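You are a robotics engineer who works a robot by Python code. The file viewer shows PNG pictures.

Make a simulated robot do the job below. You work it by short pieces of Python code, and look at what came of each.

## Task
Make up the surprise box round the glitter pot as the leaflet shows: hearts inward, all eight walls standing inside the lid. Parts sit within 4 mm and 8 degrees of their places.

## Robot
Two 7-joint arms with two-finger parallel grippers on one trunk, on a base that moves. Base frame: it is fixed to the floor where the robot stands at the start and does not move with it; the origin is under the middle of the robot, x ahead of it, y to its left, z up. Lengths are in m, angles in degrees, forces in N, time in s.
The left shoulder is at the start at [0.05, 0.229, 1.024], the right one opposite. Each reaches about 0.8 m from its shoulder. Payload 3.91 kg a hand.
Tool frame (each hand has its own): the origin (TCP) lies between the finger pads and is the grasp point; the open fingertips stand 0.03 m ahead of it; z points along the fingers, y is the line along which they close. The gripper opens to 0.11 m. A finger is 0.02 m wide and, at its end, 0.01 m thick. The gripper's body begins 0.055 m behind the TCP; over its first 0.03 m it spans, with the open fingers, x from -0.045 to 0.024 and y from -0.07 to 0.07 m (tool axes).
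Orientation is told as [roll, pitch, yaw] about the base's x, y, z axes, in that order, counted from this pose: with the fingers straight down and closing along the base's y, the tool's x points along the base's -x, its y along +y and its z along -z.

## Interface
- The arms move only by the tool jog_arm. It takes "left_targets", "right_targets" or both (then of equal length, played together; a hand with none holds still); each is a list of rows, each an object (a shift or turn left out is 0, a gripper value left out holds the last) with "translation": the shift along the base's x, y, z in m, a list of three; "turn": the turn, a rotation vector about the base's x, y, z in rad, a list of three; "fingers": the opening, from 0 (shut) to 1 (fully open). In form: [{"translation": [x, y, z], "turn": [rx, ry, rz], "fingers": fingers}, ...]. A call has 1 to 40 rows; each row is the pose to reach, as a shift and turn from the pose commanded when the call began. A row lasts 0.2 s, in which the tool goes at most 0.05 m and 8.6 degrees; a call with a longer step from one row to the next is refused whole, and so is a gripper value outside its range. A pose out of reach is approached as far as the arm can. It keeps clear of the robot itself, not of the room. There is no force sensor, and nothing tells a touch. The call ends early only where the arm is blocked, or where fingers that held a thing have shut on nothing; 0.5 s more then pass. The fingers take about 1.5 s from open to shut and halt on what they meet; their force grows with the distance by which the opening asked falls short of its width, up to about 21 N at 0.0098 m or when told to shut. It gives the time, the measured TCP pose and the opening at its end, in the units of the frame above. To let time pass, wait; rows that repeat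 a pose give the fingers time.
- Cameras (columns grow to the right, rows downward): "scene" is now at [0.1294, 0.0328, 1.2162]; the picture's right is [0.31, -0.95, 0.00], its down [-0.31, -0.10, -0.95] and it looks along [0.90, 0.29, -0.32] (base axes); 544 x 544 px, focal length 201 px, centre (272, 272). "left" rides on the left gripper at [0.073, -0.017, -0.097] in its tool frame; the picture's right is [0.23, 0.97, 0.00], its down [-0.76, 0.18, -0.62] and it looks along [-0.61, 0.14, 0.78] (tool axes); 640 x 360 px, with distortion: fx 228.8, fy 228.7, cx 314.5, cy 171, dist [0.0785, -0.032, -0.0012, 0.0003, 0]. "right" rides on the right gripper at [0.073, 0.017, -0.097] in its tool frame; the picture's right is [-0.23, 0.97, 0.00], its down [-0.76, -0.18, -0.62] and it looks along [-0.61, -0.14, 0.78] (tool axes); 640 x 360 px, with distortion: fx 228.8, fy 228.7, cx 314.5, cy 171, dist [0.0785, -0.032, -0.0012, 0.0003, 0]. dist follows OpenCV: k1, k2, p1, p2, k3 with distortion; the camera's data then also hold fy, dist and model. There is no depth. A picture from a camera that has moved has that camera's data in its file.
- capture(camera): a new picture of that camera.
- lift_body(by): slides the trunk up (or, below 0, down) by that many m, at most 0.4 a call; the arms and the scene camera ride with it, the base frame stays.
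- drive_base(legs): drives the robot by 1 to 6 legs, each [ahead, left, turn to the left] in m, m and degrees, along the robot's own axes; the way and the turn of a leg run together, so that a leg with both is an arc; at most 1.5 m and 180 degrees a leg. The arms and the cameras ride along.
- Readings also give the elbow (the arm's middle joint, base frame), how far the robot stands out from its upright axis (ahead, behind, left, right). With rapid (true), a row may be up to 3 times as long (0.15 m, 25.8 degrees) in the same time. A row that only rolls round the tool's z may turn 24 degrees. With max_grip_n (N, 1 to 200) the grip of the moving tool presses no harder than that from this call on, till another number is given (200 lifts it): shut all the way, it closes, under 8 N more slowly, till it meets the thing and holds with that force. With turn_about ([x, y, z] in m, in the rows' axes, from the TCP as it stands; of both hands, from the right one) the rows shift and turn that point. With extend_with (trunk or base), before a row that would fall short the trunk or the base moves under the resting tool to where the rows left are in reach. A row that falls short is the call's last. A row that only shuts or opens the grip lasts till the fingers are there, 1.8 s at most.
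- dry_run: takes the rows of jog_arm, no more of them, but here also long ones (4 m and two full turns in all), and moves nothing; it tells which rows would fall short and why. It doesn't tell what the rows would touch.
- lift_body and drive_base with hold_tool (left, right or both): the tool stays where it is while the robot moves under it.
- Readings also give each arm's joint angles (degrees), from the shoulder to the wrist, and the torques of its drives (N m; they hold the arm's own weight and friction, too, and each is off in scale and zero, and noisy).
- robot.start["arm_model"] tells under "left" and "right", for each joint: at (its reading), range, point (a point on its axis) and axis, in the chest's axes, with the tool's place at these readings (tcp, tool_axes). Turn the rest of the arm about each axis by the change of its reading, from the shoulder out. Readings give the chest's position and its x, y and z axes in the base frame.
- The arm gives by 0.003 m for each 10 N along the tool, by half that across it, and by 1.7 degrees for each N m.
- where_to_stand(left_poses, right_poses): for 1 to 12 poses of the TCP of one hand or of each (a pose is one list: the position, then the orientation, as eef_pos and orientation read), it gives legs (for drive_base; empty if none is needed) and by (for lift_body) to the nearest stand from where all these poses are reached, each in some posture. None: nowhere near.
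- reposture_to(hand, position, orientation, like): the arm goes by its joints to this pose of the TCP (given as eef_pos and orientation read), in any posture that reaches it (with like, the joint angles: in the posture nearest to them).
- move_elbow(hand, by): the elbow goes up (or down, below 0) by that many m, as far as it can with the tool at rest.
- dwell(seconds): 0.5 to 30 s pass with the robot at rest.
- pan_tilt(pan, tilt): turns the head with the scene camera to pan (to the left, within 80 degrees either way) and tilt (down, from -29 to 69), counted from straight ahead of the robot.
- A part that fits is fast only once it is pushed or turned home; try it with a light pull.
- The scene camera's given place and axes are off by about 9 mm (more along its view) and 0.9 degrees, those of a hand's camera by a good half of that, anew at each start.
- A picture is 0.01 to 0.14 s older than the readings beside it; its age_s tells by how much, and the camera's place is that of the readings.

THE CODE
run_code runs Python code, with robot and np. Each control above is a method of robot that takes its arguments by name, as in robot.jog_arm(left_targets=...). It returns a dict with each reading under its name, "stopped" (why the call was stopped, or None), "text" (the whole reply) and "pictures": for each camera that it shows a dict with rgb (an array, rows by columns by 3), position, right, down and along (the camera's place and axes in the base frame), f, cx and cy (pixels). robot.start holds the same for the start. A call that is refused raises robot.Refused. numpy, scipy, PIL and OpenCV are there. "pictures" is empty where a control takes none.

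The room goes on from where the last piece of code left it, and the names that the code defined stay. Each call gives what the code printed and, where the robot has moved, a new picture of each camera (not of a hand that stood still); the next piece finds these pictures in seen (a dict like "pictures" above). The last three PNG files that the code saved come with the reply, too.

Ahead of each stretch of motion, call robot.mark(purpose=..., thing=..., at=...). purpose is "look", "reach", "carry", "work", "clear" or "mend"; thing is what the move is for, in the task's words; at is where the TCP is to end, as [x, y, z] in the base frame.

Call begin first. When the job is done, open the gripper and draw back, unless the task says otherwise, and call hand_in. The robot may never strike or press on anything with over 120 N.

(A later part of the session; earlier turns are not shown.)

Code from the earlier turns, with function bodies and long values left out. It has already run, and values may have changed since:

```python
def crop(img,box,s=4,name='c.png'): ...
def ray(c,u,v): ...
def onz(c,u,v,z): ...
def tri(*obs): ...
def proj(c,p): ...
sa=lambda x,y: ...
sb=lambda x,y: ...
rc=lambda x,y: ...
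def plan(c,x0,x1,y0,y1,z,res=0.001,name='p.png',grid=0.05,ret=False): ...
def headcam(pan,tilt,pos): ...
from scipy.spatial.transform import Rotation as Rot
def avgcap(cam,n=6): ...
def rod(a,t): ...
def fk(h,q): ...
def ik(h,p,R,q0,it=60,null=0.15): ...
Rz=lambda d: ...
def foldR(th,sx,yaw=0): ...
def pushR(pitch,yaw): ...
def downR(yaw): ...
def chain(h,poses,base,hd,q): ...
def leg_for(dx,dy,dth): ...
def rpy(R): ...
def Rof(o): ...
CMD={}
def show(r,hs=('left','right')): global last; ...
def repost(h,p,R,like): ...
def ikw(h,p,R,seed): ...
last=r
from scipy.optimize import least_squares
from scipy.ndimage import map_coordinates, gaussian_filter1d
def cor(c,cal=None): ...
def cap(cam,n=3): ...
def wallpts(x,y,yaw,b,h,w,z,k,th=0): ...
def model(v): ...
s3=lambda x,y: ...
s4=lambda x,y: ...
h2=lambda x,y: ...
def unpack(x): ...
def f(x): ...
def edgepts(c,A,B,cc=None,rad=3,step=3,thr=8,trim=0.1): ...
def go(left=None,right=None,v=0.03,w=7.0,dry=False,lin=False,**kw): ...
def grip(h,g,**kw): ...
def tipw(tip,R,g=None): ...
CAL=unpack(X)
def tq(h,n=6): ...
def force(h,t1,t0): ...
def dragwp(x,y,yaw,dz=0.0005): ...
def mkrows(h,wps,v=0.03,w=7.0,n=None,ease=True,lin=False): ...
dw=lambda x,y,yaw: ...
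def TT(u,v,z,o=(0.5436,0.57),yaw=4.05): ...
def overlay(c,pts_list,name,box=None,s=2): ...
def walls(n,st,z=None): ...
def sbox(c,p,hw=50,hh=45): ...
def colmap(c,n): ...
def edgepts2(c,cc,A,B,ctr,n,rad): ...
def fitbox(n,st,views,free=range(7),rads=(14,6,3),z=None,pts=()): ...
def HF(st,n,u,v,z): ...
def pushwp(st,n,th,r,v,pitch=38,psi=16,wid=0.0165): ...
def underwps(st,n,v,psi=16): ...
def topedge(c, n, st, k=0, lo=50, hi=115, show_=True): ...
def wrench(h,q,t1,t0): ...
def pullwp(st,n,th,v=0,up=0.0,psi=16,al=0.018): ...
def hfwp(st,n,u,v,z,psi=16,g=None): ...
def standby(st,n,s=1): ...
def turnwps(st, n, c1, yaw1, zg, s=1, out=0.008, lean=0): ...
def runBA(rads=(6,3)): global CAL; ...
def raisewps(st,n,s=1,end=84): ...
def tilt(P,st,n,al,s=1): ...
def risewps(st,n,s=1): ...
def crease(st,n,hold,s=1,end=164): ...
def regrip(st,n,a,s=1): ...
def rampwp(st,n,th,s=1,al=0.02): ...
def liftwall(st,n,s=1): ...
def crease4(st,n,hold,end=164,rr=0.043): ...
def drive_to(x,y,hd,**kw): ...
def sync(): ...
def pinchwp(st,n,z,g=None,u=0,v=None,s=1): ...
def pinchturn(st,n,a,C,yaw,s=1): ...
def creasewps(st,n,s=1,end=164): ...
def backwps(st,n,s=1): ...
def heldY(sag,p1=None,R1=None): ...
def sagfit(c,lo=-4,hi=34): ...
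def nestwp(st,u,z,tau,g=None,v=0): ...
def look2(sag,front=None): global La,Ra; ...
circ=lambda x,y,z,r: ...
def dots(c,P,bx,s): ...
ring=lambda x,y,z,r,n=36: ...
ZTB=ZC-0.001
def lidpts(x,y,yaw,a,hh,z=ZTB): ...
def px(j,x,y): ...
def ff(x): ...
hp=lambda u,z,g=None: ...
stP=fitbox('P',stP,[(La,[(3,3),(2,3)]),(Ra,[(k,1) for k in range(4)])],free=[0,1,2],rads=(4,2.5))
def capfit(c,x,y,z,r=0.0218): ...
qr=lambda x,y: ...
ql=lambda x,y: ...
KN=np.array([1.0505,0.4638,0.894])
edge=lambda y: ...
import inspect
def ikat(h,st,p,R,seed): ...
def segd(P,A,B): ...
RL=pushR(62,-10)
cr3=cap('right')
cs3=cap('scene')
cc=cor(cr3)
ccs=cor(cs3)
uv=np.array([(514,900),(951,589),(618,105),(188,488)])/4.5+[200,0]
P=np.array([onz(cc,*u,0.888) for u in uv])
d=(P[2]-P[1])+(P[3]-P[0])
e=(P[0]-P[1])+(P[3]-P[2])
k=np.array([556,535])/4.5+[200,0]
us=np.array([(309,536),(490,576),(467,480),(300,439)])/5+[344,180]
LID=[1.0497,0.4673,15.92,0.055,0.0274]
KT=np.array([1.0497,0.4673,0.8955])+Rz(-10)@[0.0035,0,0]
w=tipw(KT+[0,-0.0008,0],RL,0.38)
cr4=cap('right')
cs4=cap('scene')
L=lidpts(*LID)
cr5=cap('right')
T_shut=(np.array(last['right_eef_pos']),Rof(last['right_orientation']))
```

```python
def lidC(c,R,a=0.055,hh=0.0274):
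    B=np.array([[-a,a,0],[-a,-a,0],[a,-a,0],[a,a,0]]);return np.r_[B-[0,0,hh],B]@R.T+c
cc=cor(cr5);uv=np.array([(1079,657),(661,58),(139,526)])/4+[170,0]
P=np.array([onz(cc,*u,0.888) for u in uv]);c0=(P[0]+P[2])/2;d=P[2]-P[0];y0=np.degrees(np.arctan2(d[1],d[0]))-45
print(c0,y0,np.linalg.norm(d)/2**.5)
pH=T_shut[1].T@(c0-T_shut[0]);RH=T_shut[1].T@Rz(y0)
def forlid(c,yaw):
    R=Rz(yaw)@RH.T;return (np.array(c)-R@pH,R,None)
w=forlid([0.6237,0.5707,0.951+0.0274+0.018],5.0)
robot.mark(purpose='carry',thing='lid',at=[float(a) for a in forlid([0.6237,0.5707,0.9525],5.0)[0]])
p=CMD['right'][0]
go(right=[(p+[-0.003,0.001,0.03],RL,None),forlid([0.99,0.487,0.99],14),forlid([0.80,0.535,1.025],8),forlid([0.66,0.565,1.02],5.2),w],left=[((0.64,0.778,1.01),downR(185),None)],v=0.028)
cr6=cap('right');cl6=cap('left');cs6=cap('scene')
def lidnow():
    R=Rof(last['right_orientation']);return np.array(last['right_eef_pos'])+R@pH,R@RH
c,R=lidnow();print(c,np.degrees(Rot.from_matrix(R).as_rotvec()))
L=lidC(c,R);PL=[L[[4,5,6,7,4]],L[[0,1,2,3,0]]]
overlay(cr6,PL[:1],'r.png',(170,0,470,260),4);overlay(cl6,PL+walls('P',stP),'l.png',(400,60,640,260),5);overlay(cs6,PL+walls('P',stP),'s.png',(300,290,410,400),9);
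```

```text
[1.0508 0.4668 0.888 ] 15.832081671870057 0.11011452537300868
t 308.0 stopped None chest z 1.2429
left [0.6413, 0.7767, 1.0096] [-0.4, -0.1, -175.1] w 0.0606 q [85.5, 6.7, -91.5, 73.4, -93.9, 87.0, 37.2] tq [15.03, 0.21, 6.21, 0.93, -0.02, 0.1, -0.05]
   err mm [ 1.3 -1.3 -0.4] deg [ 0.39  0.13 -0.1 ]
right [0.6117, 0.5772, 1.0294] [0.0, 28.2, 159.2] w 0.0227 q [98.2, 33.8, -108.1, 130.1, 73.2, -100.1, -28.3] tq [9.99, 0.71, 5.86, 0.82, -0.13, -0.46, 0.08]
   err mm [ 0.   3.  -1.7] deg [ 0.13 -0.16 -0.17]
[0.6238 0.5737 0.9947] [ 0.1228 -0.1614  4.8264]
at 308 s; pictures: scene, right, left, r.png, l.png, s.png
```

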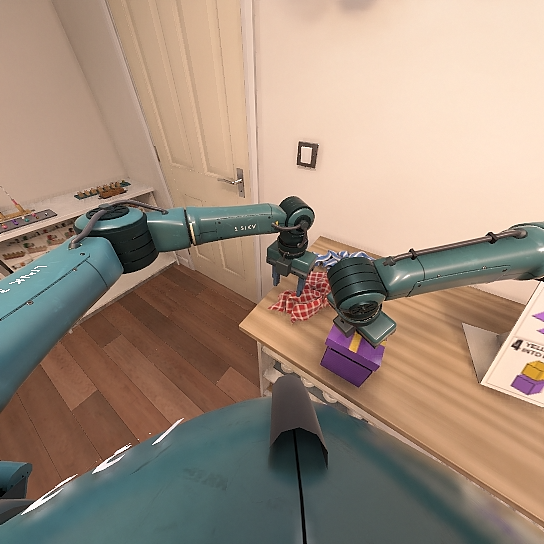

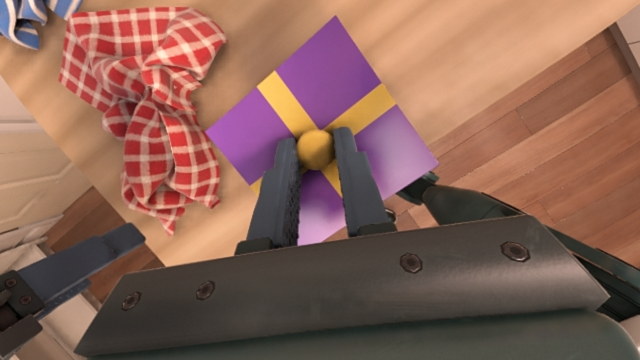

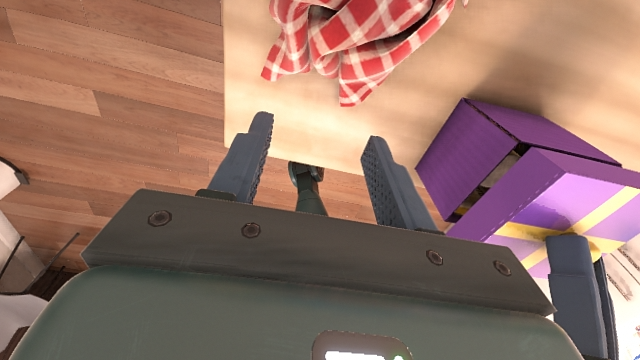

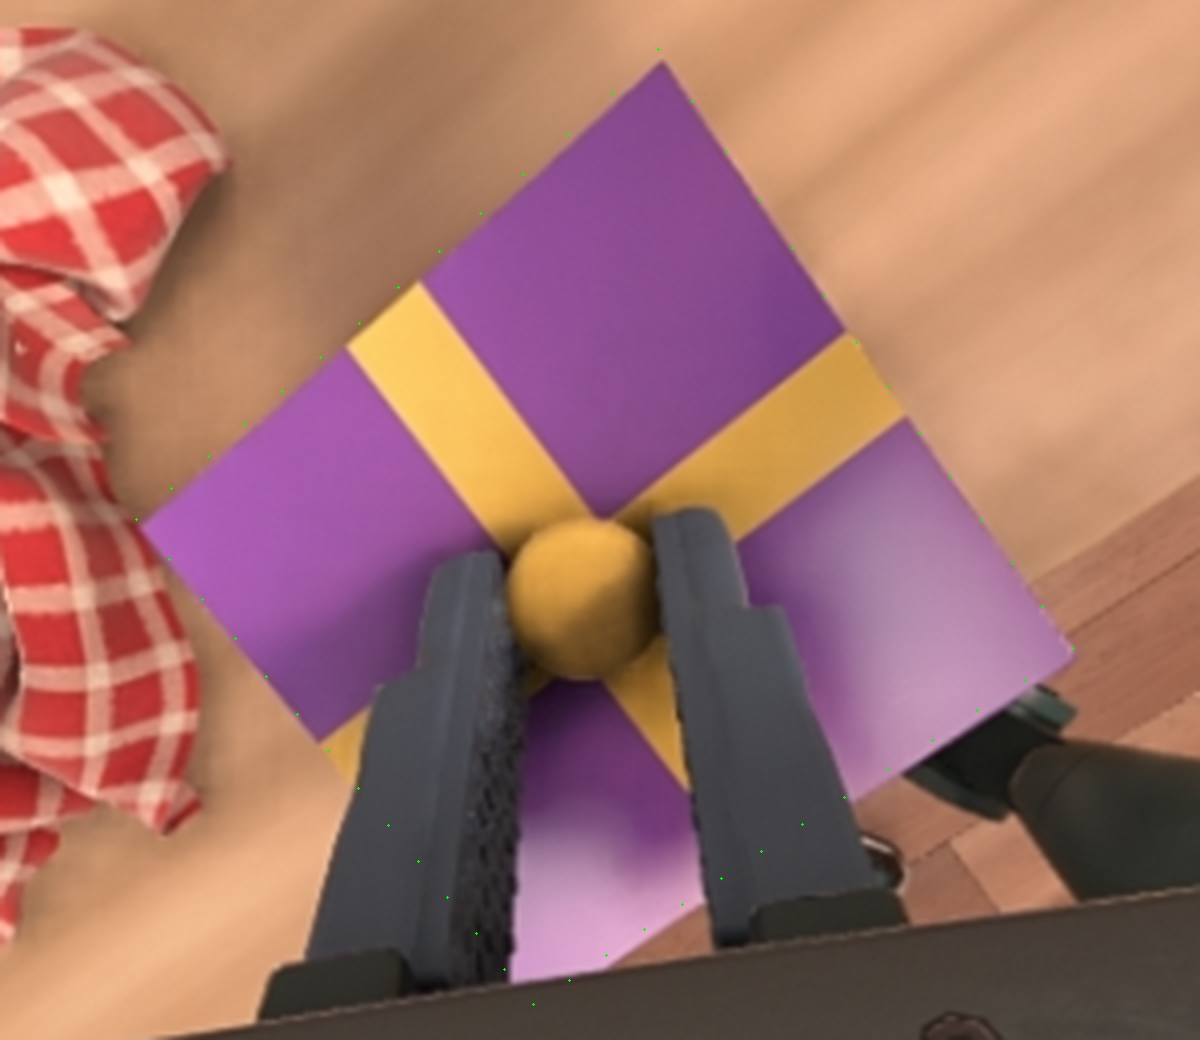

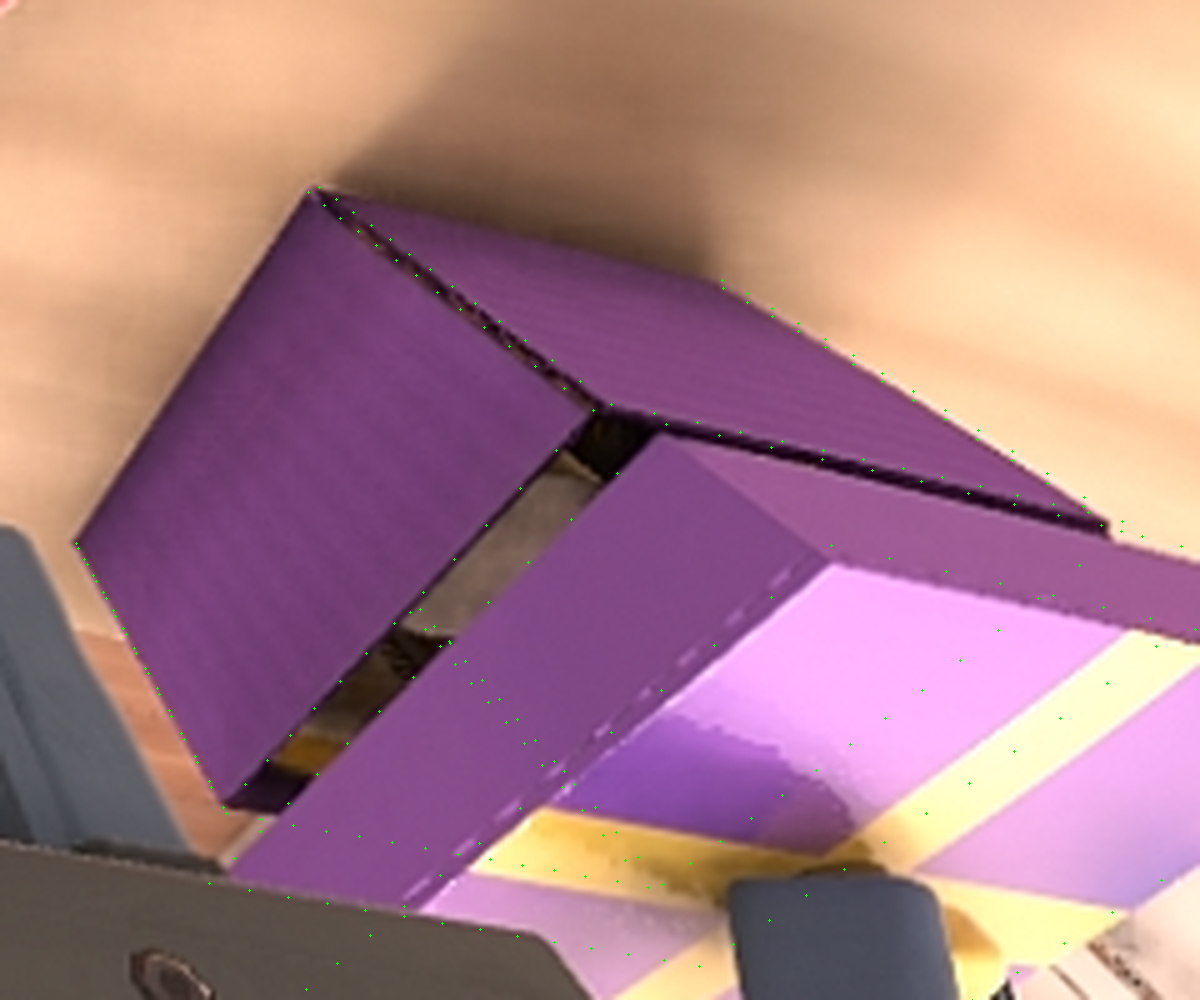

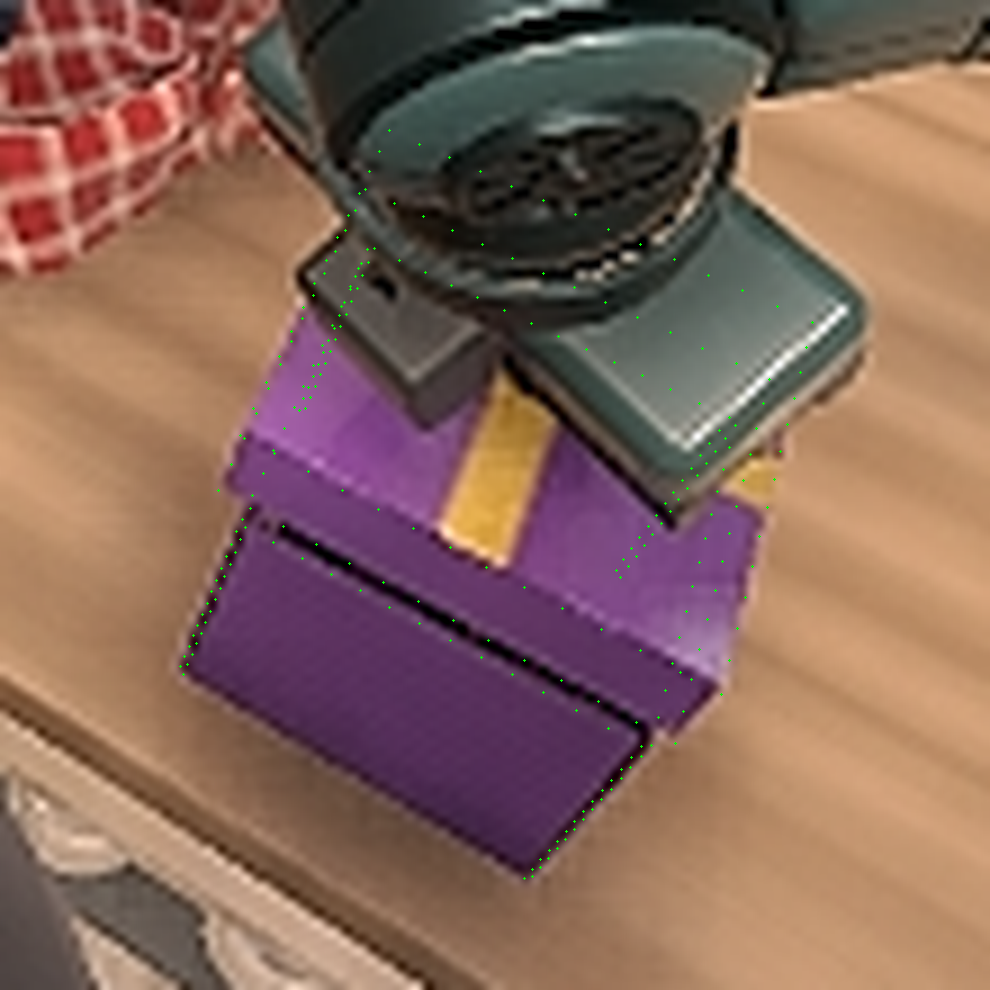

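```python
def gedge(c,a,b,rad=1.6,t0=.1,t1=.9):
    a=np.array(a,float);b=np.array(b,float);d=(b-a)/np.linalg.norm(b-a);nn=np.array([-d[1],d[0]]);rgb=np.asarray(c['rgb'],float);out=[]
    for t in np.linspace(t0,t1,int(np.clip(np.linalg.norm(b-a)/3,3,16))):
        p=a+(b-a)*t;s=np.arange(-rad-2,rad+2.01,.1);q=np.array([p+o*d+s[:,None]*nn-0.5 for o in(-1.5,-.75,0,.75,1.5)])
        g=np.linalg.norm([gaussian_filter1d(map_coordinates(rgb[...,k],[q[...,1],q[...,0]],order=1,mode='nearest').mean(0),5,order=1,mode='nearest') for k in range(3)],axis=0)*(abs(s)<=rad)
        out.append(p+s[g.argmax()]*nn)
    return np.array(out)
def boxC(a=0.0505,b=0.0508):
    B=np.array([[-a,b,0],[-a,-b,0],[a,-b,0],[a,b,0]]);return np.r_[B+[0,0,ZTB],B+[0,0,0.951]]@Rz(5).T+[0.6237,0.5707,0]
BX=boxC()
def relfit(views,c,R):
    # views: (cam, [('B'|'L',idx,uv)], [('B'|'L',i,j,pts)])
    def ff(x):
        Lp=lidC(c+x[:3],Rot.from_rotvec(x[3:6]).as_matrix()@R,0.055+x[6],0.0274+x[7]);M={'L':Lp,'B':boxC(0.0505+x[8],0.0508+x[9])}
        o=[x[:3]/[.004,.004,.002]*.5,x[3:6]/.01*.5,x[6:10]/.001*.5]
        for n,(cam,ps,es) in enumerate(views):
            k=x[10+6*n:16+6*n];cc=cor(cam,{cam['name']:CAL[cam['name']]+k});o+=[k[:3]/.0015*.5,k[3:]/.005*.5]
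            for m,i,uv in ps:o.append(proj(cc,M[m][i])[0]-uv)
            for m,i,j,pts in es:
                Q=proj(cc,np.linspace(M[m][i],M[m][j],40))
                for p in pts:
                    a=min(np.linalg.norm(Q-p,axis=1).argmin(),38);d=Q[a+1]-Q[a];o.append([.6*(d[0]*(p-Q[a])[1]-d[1]*(p-Q[a])[0])/np.linalg.norm(d)])
        return np.concatenate(o)
    s=least_squares(ff,np.zeros(10+6*len(views)),loss='soft_l1',f_scale=.7,x_scale=1e-3);x=s.x
    sd=np.sqrt(np.diag(np.linalg.inv(s.jac.T@s.jac)))*.5
    R2=Rot.from_rotvec(x[3:6]).as_matrix()@R
    rim=c+x[:3]-R2[:,2]*(0.0274+x[7])
    print('rim centre - box top mm',((rim-[0.6237,0.5707,0.951])*1000).round(1),'sd',(sd[:3]*1000).round(1),'top z %.4f'%(c+x[:3])[2],'rot',np.degrees(Rot.from_matrix(R2).as_rotvec()).round(2),'dims',(x[6:10]*1000).round(1),'rms',np.sqrt((s.fun**2).mean()).round(2))
    return rim,R2
ul=lambda u,v:np.array([u,v])/5+[400,60]
us=lambda u,v:np.array([u,v])/9+[300,290]
VL=(cl6,[('B',3,ul(312,186)),('B',0,ul(74,543)),('B',7,ul(598,406)),('B',4,ul(224,803)),('B',6,ul(1110,522)),('L',3,ul(660,433)),('L',7,ul(833,563))],
 [('B',3,0,gedge(cl6,ul(312,186),ul(74,543))),('B',3,2,gedge(cl6,ul(312,186),ul(718,284))),('B',2,6,gedge(cl6,ul(718,284),ul(1110,522))),('B',0,4,gedge(cl6,ul(74,543),ul(224,803))),
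  ('L',3,0,gedge(cl6,ul(660,433),ul(228,870))),('L',3,2,gedge(cl6,ul(660,433),ul(1200,565),1.0)),('L',7,6,gedge(cl6,ul(833,563),ul(1200,645))),('L',7,4,gedge(cl6,ul(833,563),ul(420,912))),('L',5,6,gedge(cl6,ul(1200,872),ul(1060,960)))])
VS=(cs6,[('B',0,us(183,672)),('B',1,us(528,880)),('B',5,us(650,738)),('L',0,us(222,490)),('L',4,us(243,432)),('L',5,us(724,682)),('L',1,us(672,738))],
 [('B',0,1,gedge(cs6,us(183,672),us(528,880))),('B',0,4,gedge(cs6,us(183,672),us(248,510))),('B',1,5,gedge(cs6,us(528,880),us(650,738))),('L',4,7,gedge(cs6,us(243,432),us(303,305))),('L',5,6,gedge(cs6,us(724,682),us(765,520))),('L',4,5,gedge(cs6,us(243,432),us(724,682),1.0)),('L',1,5,gedge(cs6,us(672,738),us(724,682)))])
c,R=lidnow()
relfit([VL],c,R);relfit([VS],c,R);rim,R2=relfit([VL,VS],c,R)
```

```text
rim centre - box top mm [-1.3  2.2 17.2] sd [1.  2.7 1.4] top z 0.9970 rot [ 0.02 -0.22  4.87] dims [ 0.   1.4 -0.7 -0.9] rms 0.18
rim centre - box top mm [ 0.7  2.8 15.9] sd [1.7 0.7 1.8] top z 0.9948 rot [ 0.03 -0.06  5.  ] dims [-0.3  0.6 -0.1 -0.3] rms 0.17
rim centre - box top mm [-0.6  3.  17.6] sd [0.3 0.5 0.4] top z 0.9975 rot [-0.23 -0.22  4.97] dims [-0.5  1.5 -0.6 -0.7] rms 0.18
at 308 s; pictures: none, as the robot has not moved
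```

```python
p,Rr=CMD['right']
go(right=[(p+[0.0006,-0.0028,-0.012],Rr,None)],v=0.008)
cr7=cap('right');cl7=cap('left');cs7=cap('scene')
c,R=lidnow();print(c,np.degrees(Rot.from_matrix(R).as_rotvec()))
crop(cl7['rgb'],(400,60,640,260),5,'l.png');crop(cs7['rgb'],(300,290,410,400),9,'s.png');
```

```text
t 309.1 stopped None chest z 1.2428
right [0.6134, 0.5737, 1.0187] [0.1, 28.2, 159.2] w 0.0227 q [96.8, 34.4, -109.5, 130.2, 70.9, -99.3, -28.2] tq [10.73, 0.06, 5.21, 1.24, -0.23, -0.49, 0.11]
   err mm [ 1.1  2.3 -0.4] deg [ 0.05 -0.12 -0.22]
[0.6255 0.5702 0.984 ] [ 0.0417 -0.1267  4.7793]
at 309 s; pictures: scene, right, l.png, s.png
```

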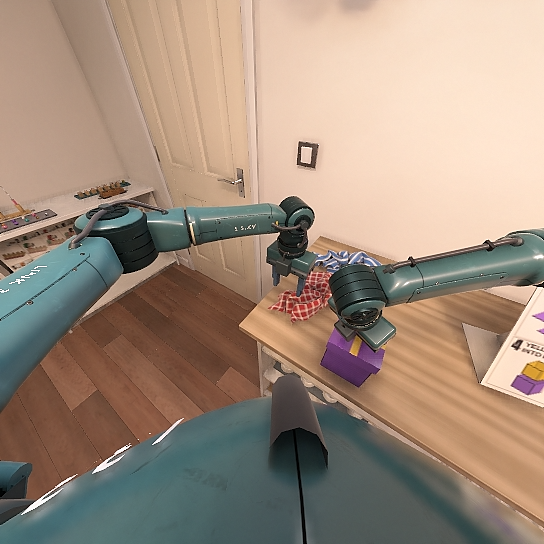

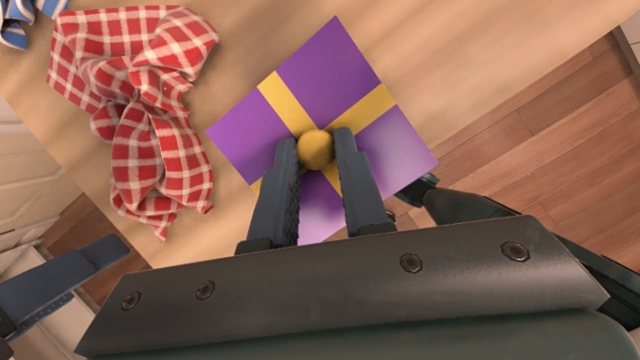

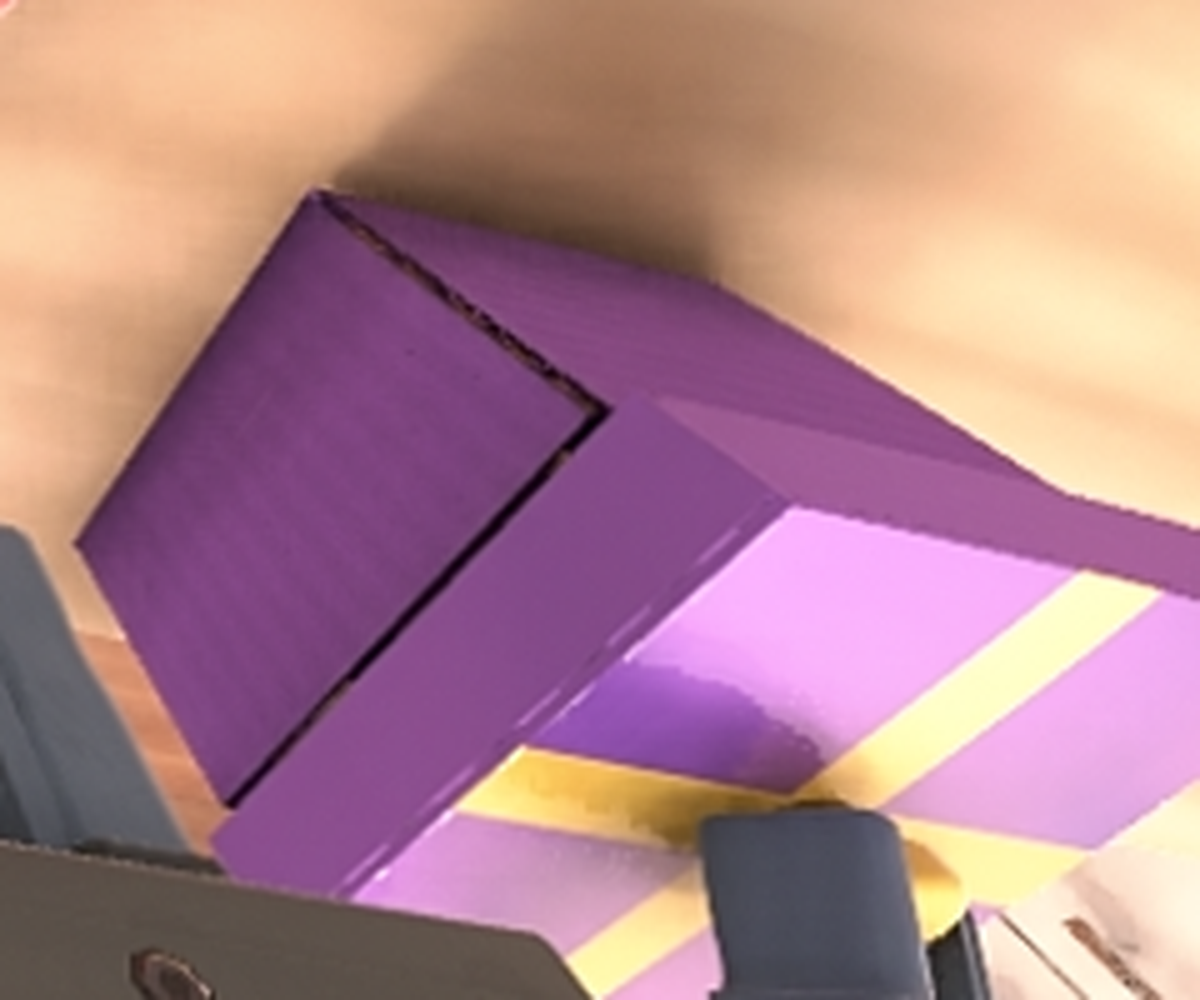

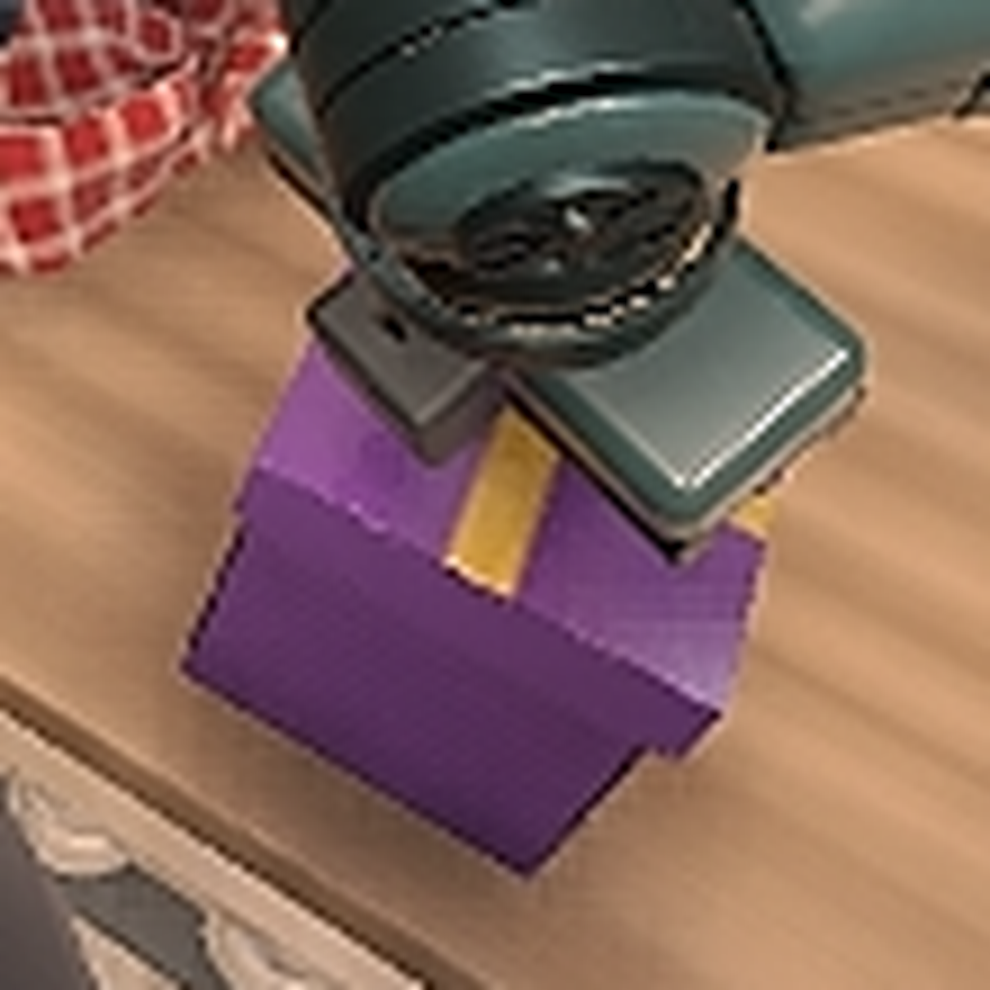

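```python
VL=(cl7,[('B',3,ul(314,187)),('B',0,ul(75,543)),('B',7,ul(600,407)),('B',4,ul(226,804)),('L',3,ul(636,393)),('L',7,ul(793,504)),('L',0,ul(208,842))],
 [('B',3,0,gedge(cl7,ul(314,187),ul(75,543))),('B',3,2,gedge(cl7,ul(314,187),ul(719,285))),('B',2,6,gedge(cl7,ul(719,285),ul(1060,492))),('B',0,4,gedge(cl7,ul(75,543),ul(226,804))),
  ('L',3,2,gedge(cl7,ul(1070,494),ul(1200,526))),('L',3,2,gedge(cl7,ul(660,398),ul(1000,476))),('L',7,6,gedge(cl7,ul(793,504),ul(1200,600))),('L',7,4,gedge(cl7,ul(793,504),ul(355,902))),('L',5,6,gedge(cl7,ul(1200,783),ul(1000,910))),('L',0,4,gedge(cl7,ul(208,842),ul(228,874)))])
VS=(cs7,[('B',0,us(183,672)),('B',1,us(528,880)),('L',0,us(232,510)),('L',4,us(255,462)),('L',5,us(727,710)),('L',1,us(675,762))],
 [('B',0,1,gedge(cs7,us(183,672),us(528,880))),('B',0,4,gedge(cs7,us(183,672),us(242,522))),('B',1,5,gedge(cs7,us(528,880),us(645,748))),('L',4,7,gedge(cs7,us(255,462),us(313,340))),('L',5,6,gedge(cs7,us(727,710),us(767,545))),('L',4,5,gedge(cs7,us(255,462),us(727,710),1.0)),('L',1,5,gedge(cs7,us(675,762),us(727,710)))])
relfit([VL],c,R);relfit([VS],c,R);rim,R2=relfit([VL,VS],c,R)
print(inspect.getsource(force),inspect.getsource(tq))
```

```text
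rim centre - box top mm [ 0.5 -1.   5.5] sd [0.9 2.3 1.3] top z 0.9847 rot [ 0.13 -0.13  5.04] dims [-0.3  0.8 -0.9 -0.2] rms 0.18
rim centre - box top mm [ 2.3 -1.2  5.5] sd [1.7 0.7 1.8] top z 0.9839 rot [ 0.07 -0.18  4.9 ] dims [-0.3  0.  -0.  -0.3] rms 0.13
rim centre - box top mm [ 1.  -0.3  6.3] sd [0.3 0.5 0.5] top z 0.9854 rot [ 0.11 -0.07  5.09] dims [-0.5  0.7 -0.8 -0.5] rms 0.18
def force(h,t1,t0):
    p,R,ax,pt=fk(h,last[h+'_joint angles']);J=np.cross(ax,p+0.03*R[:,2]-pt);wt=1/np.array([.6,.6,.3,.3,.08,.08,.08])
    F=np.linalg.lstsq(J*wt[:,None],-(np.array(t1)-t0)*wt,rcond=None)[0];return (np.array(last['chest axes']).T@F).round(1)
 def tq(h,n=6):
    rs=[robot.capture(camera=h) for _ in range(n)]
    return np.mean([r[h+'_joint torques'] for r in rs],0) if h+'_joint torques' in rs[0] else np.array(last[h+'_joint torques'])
at 309 s; pictures: none, as the robot has not moved
```

```python
p,Rr=CMD['right']
go(right=[(p+[-0.0008,0.0003,-0.004],Rr,None),(p+[-0.0009,0.0003,-0.014],Rr,None)],v=0.004)
cr8=cap('right');cl8=cap('left');cs8=cap('scene');T0=tq('right')
c,R=lidnow();print(c,np.degrees(Rot.from_matrix(R).as_rotvec()))
crop(cr8['rgb'],(170,0,470,260),4,'r.png');crop(cl8['rgb'],(400,60,640,260),5,'l.png');crop(cs8['rgb'],(300,290,410,400),9,'s.png');
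```

```text
t 310.5 stopped None chest z 1.2429
right [0.6103, 0.5731, 1.0033] [0.0, 28.0, 159.3] w 0.0227 q [95.0, 33.9, -110.9, 130.0, 68.5, -98.5, -27.0] tq [11.24, 0.11, 5.8, 0.94, -0.08, -0.61, 0.11]
   err mm [-1.1  1.4 -1.8] deg [ 0.2   0.03 -0.07]
[0.6223 0.5697 0.9686] [0.2017 0.0227 4.9261]
at 311 s; pictures: scene, right, r.png, l.png, s.png
```

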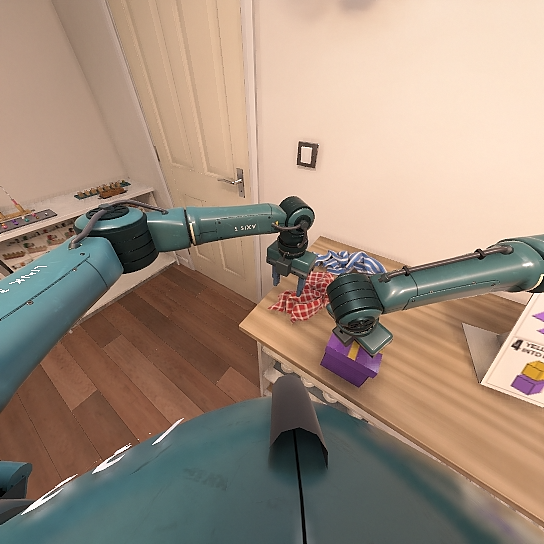

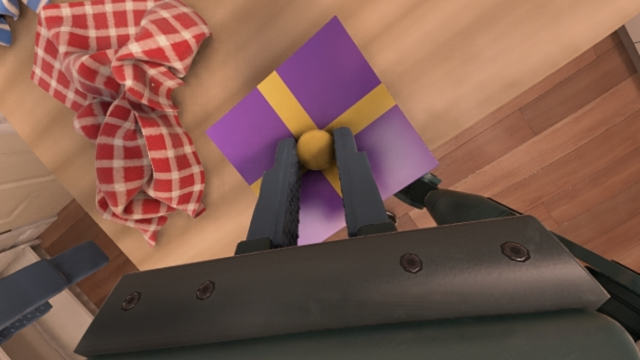

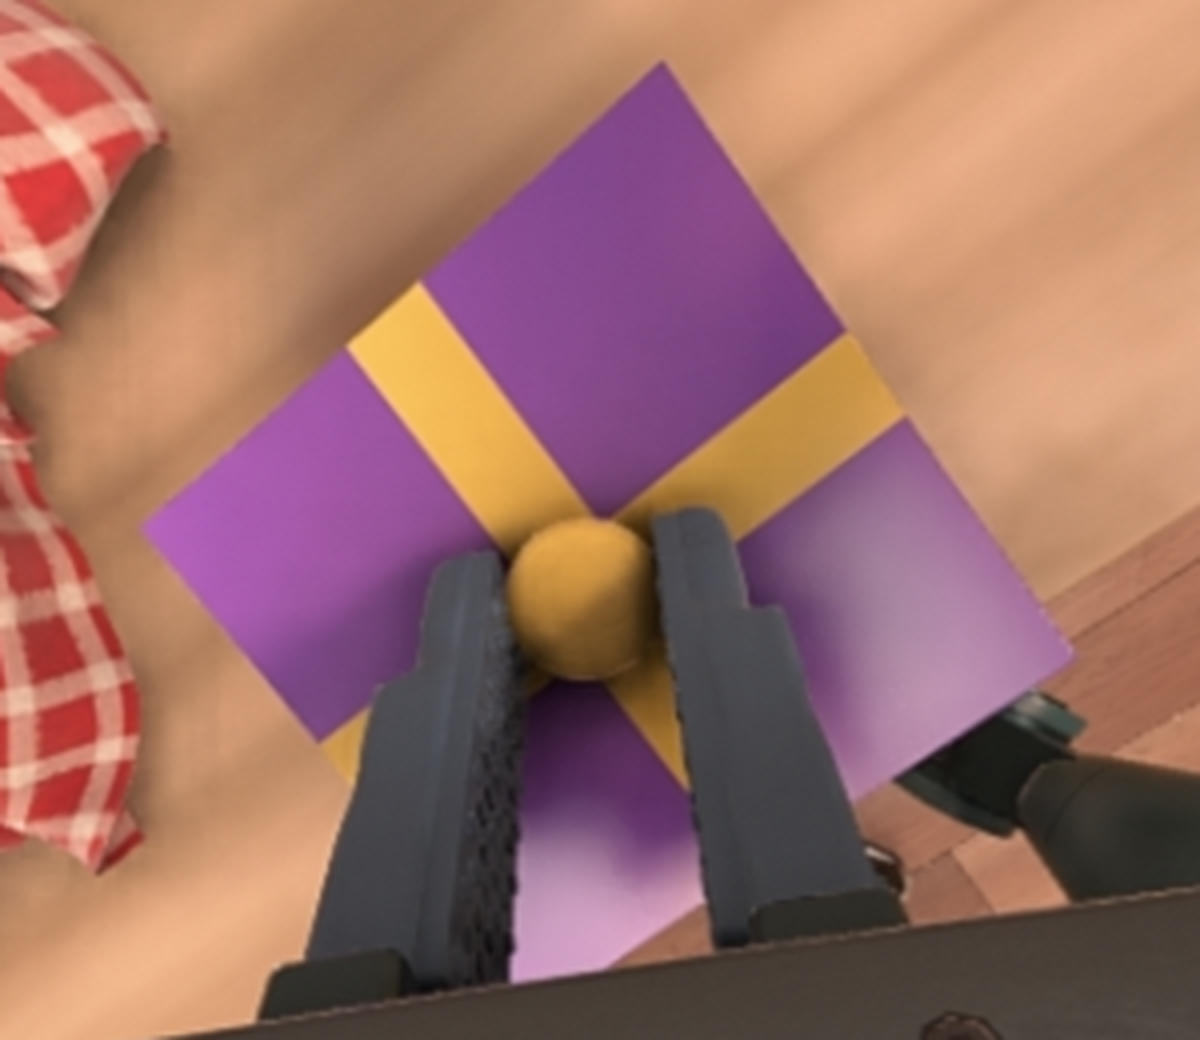

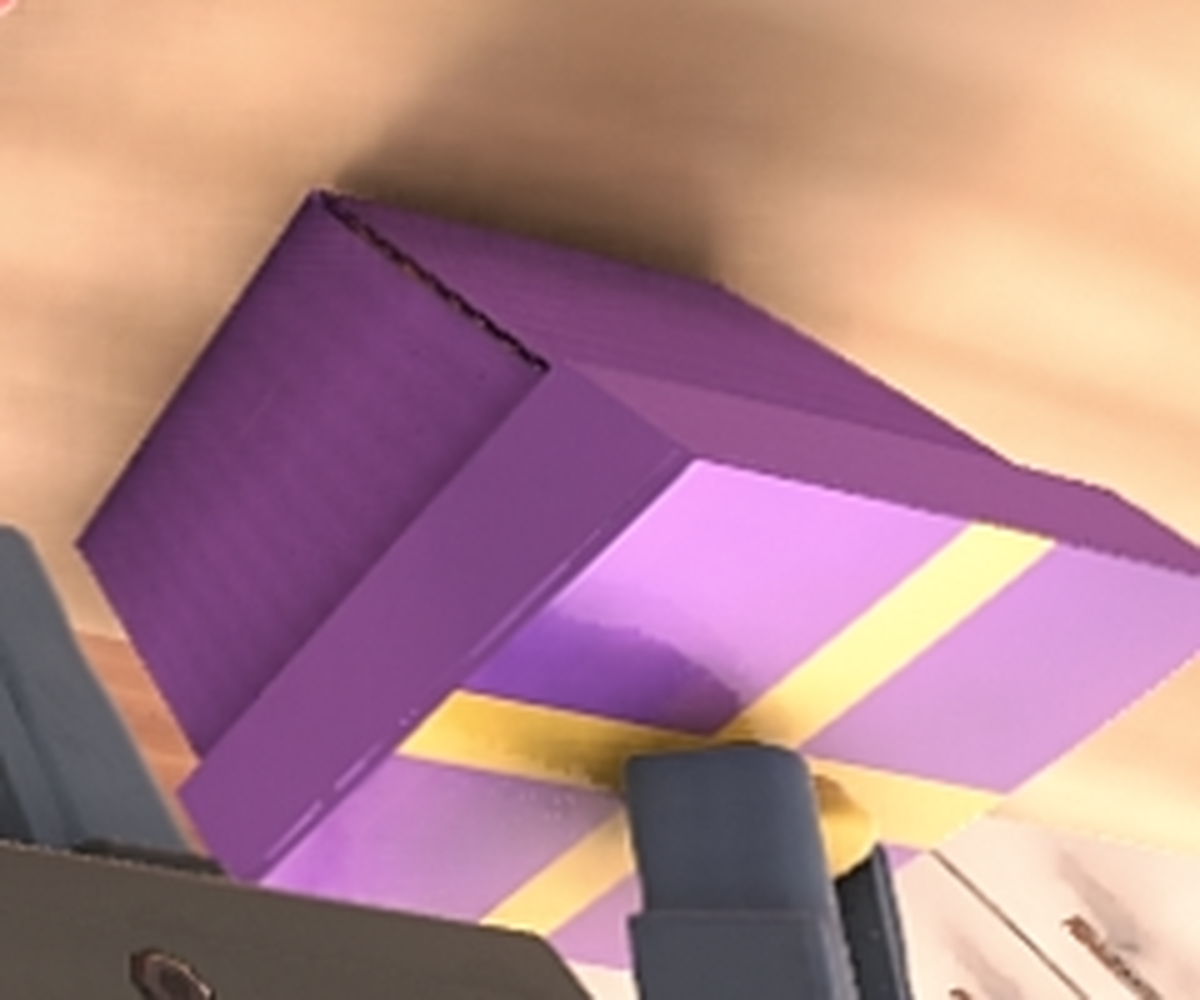

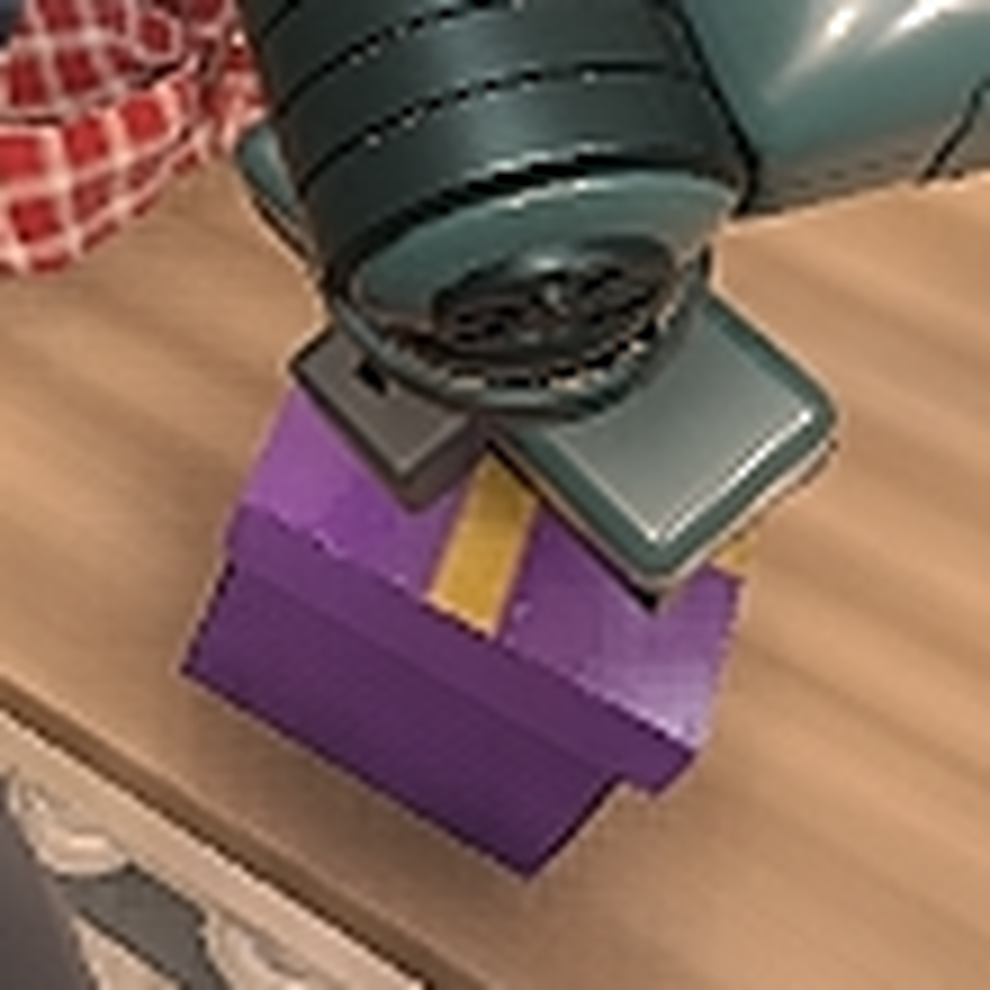

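```python
VL=(cl8,[('B',3,ul(315,188)),('B',0,ul(76,544)),('L',3,ul(558,360)),('L',7,ul(696,458)),('L',0,ul(175,793)),('L',2,ul(1110,490))],
 [('B',3,0,gedge(cl8,ul(315,188),ul(76,544))),('B',3,2,gedge(cl8,ul(315,188),ul(720,286))),('B',2,6,gedge(cl8,ul(720,286),ul(1010,462))),('B',0,4,gedge(cl8,ul(76,544),ul(200,758))),
  ('L',3,2,gedge(cl8,ul(1020,467),ul(1110,490))),('L',7,6,gedge(cl8,ul(696,458),ul(1200,575))),('L',7,4,gedge(cl8,ul(696,458),ul(260,882))),('L',5,6,gedge(cl8,ul(1200,655),ul(1010,792))),('L',0,4,gedge(cl8,ul(175,793),ul(215,860)))])
VS=(cs8,[('B',0,us(183,672)),('B',1,us(528,880)),('L',0,us(221,548)),('L',4,us(240,503)),('L',5,us(704,745)),('L',1,us(655,798))],
 [('B',0,1,gedge(cs8,us(183,672),us(528,880))),('B',0,4,gedge(cs8,us(183,672),us(226,562))),('B',1,5,gedge(cs8,us(528,880),us(615,783))),('L',4,7,gedge(cs8,us(240,503),us(295,380))),('L',5,6,gedge(cs8,us(704,745),us(744,580))),('L',4,5,gedge(cs8,us(240,503),us(704,745),1.0)),('L',1,5,gedge(cs8,us(655,798),us(704,745)))])
rim,R2=relfit([VL,VS],c,R)
d=np.clip(np.array([0.6237,0.5707])-rim[:2],-.0015,.0015);print(d)
p,Rr=CMD['right']
robot.mark(purpose='work',thing='lid',at=[float(a) for a in p+[*d,-0.0185]])
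go(right=[(p+[*d,-0.008],Rr,None),(p+[*d,-0.0185],Rr,None)],v=0.004)
cr9=cap('right');cl9=cap('left');cs9=cap('scene');print('F',force('right',tq('right'),T0))
c,R=lidnow();print(c,np.degrees(Rot.from_matrix(R).as_rotvec()))
crop(cr9['rgb'],(170,0,470,260),4,'r.png');crop(cl9['rgb'],(400,60,640,260),5,'l.png');crop(cs9['rgb'],(300,290,410,400),9,'s.png');
```

```text
rim centre - box top mm [-1.5 -1.1 -8.5] sd [0.3 0.5 0.6] top z 0.9708 rot [0.21 0.13 5.11] dims [-0.6  0.9 -0.8 -0.6] rms 0.17
[0.0015 0.0011]
t 312.2 stopped None chest z 1.2428
right [0.614, 0.5726, 0.9874] [0.1, 28.0, 159.3] w 0.0227 q [93.1, 33.7, -112.5, 128.7, 65.9, -97.3, -27.0] tq [10.05, 0.63, 5.23, 1.14, -0.16, -0.5, 0.12]
   err mm [ 1.1 -0.3  0.8] deg [ 0.12  0.06 -0.12]
F [-0.8 -0.   2.4]
[0.626  0.5691 0.9527] [0.1205 0.0573 4.8791]
at 312 s; pictures: scene, right, r.png, l.png, s.png
```

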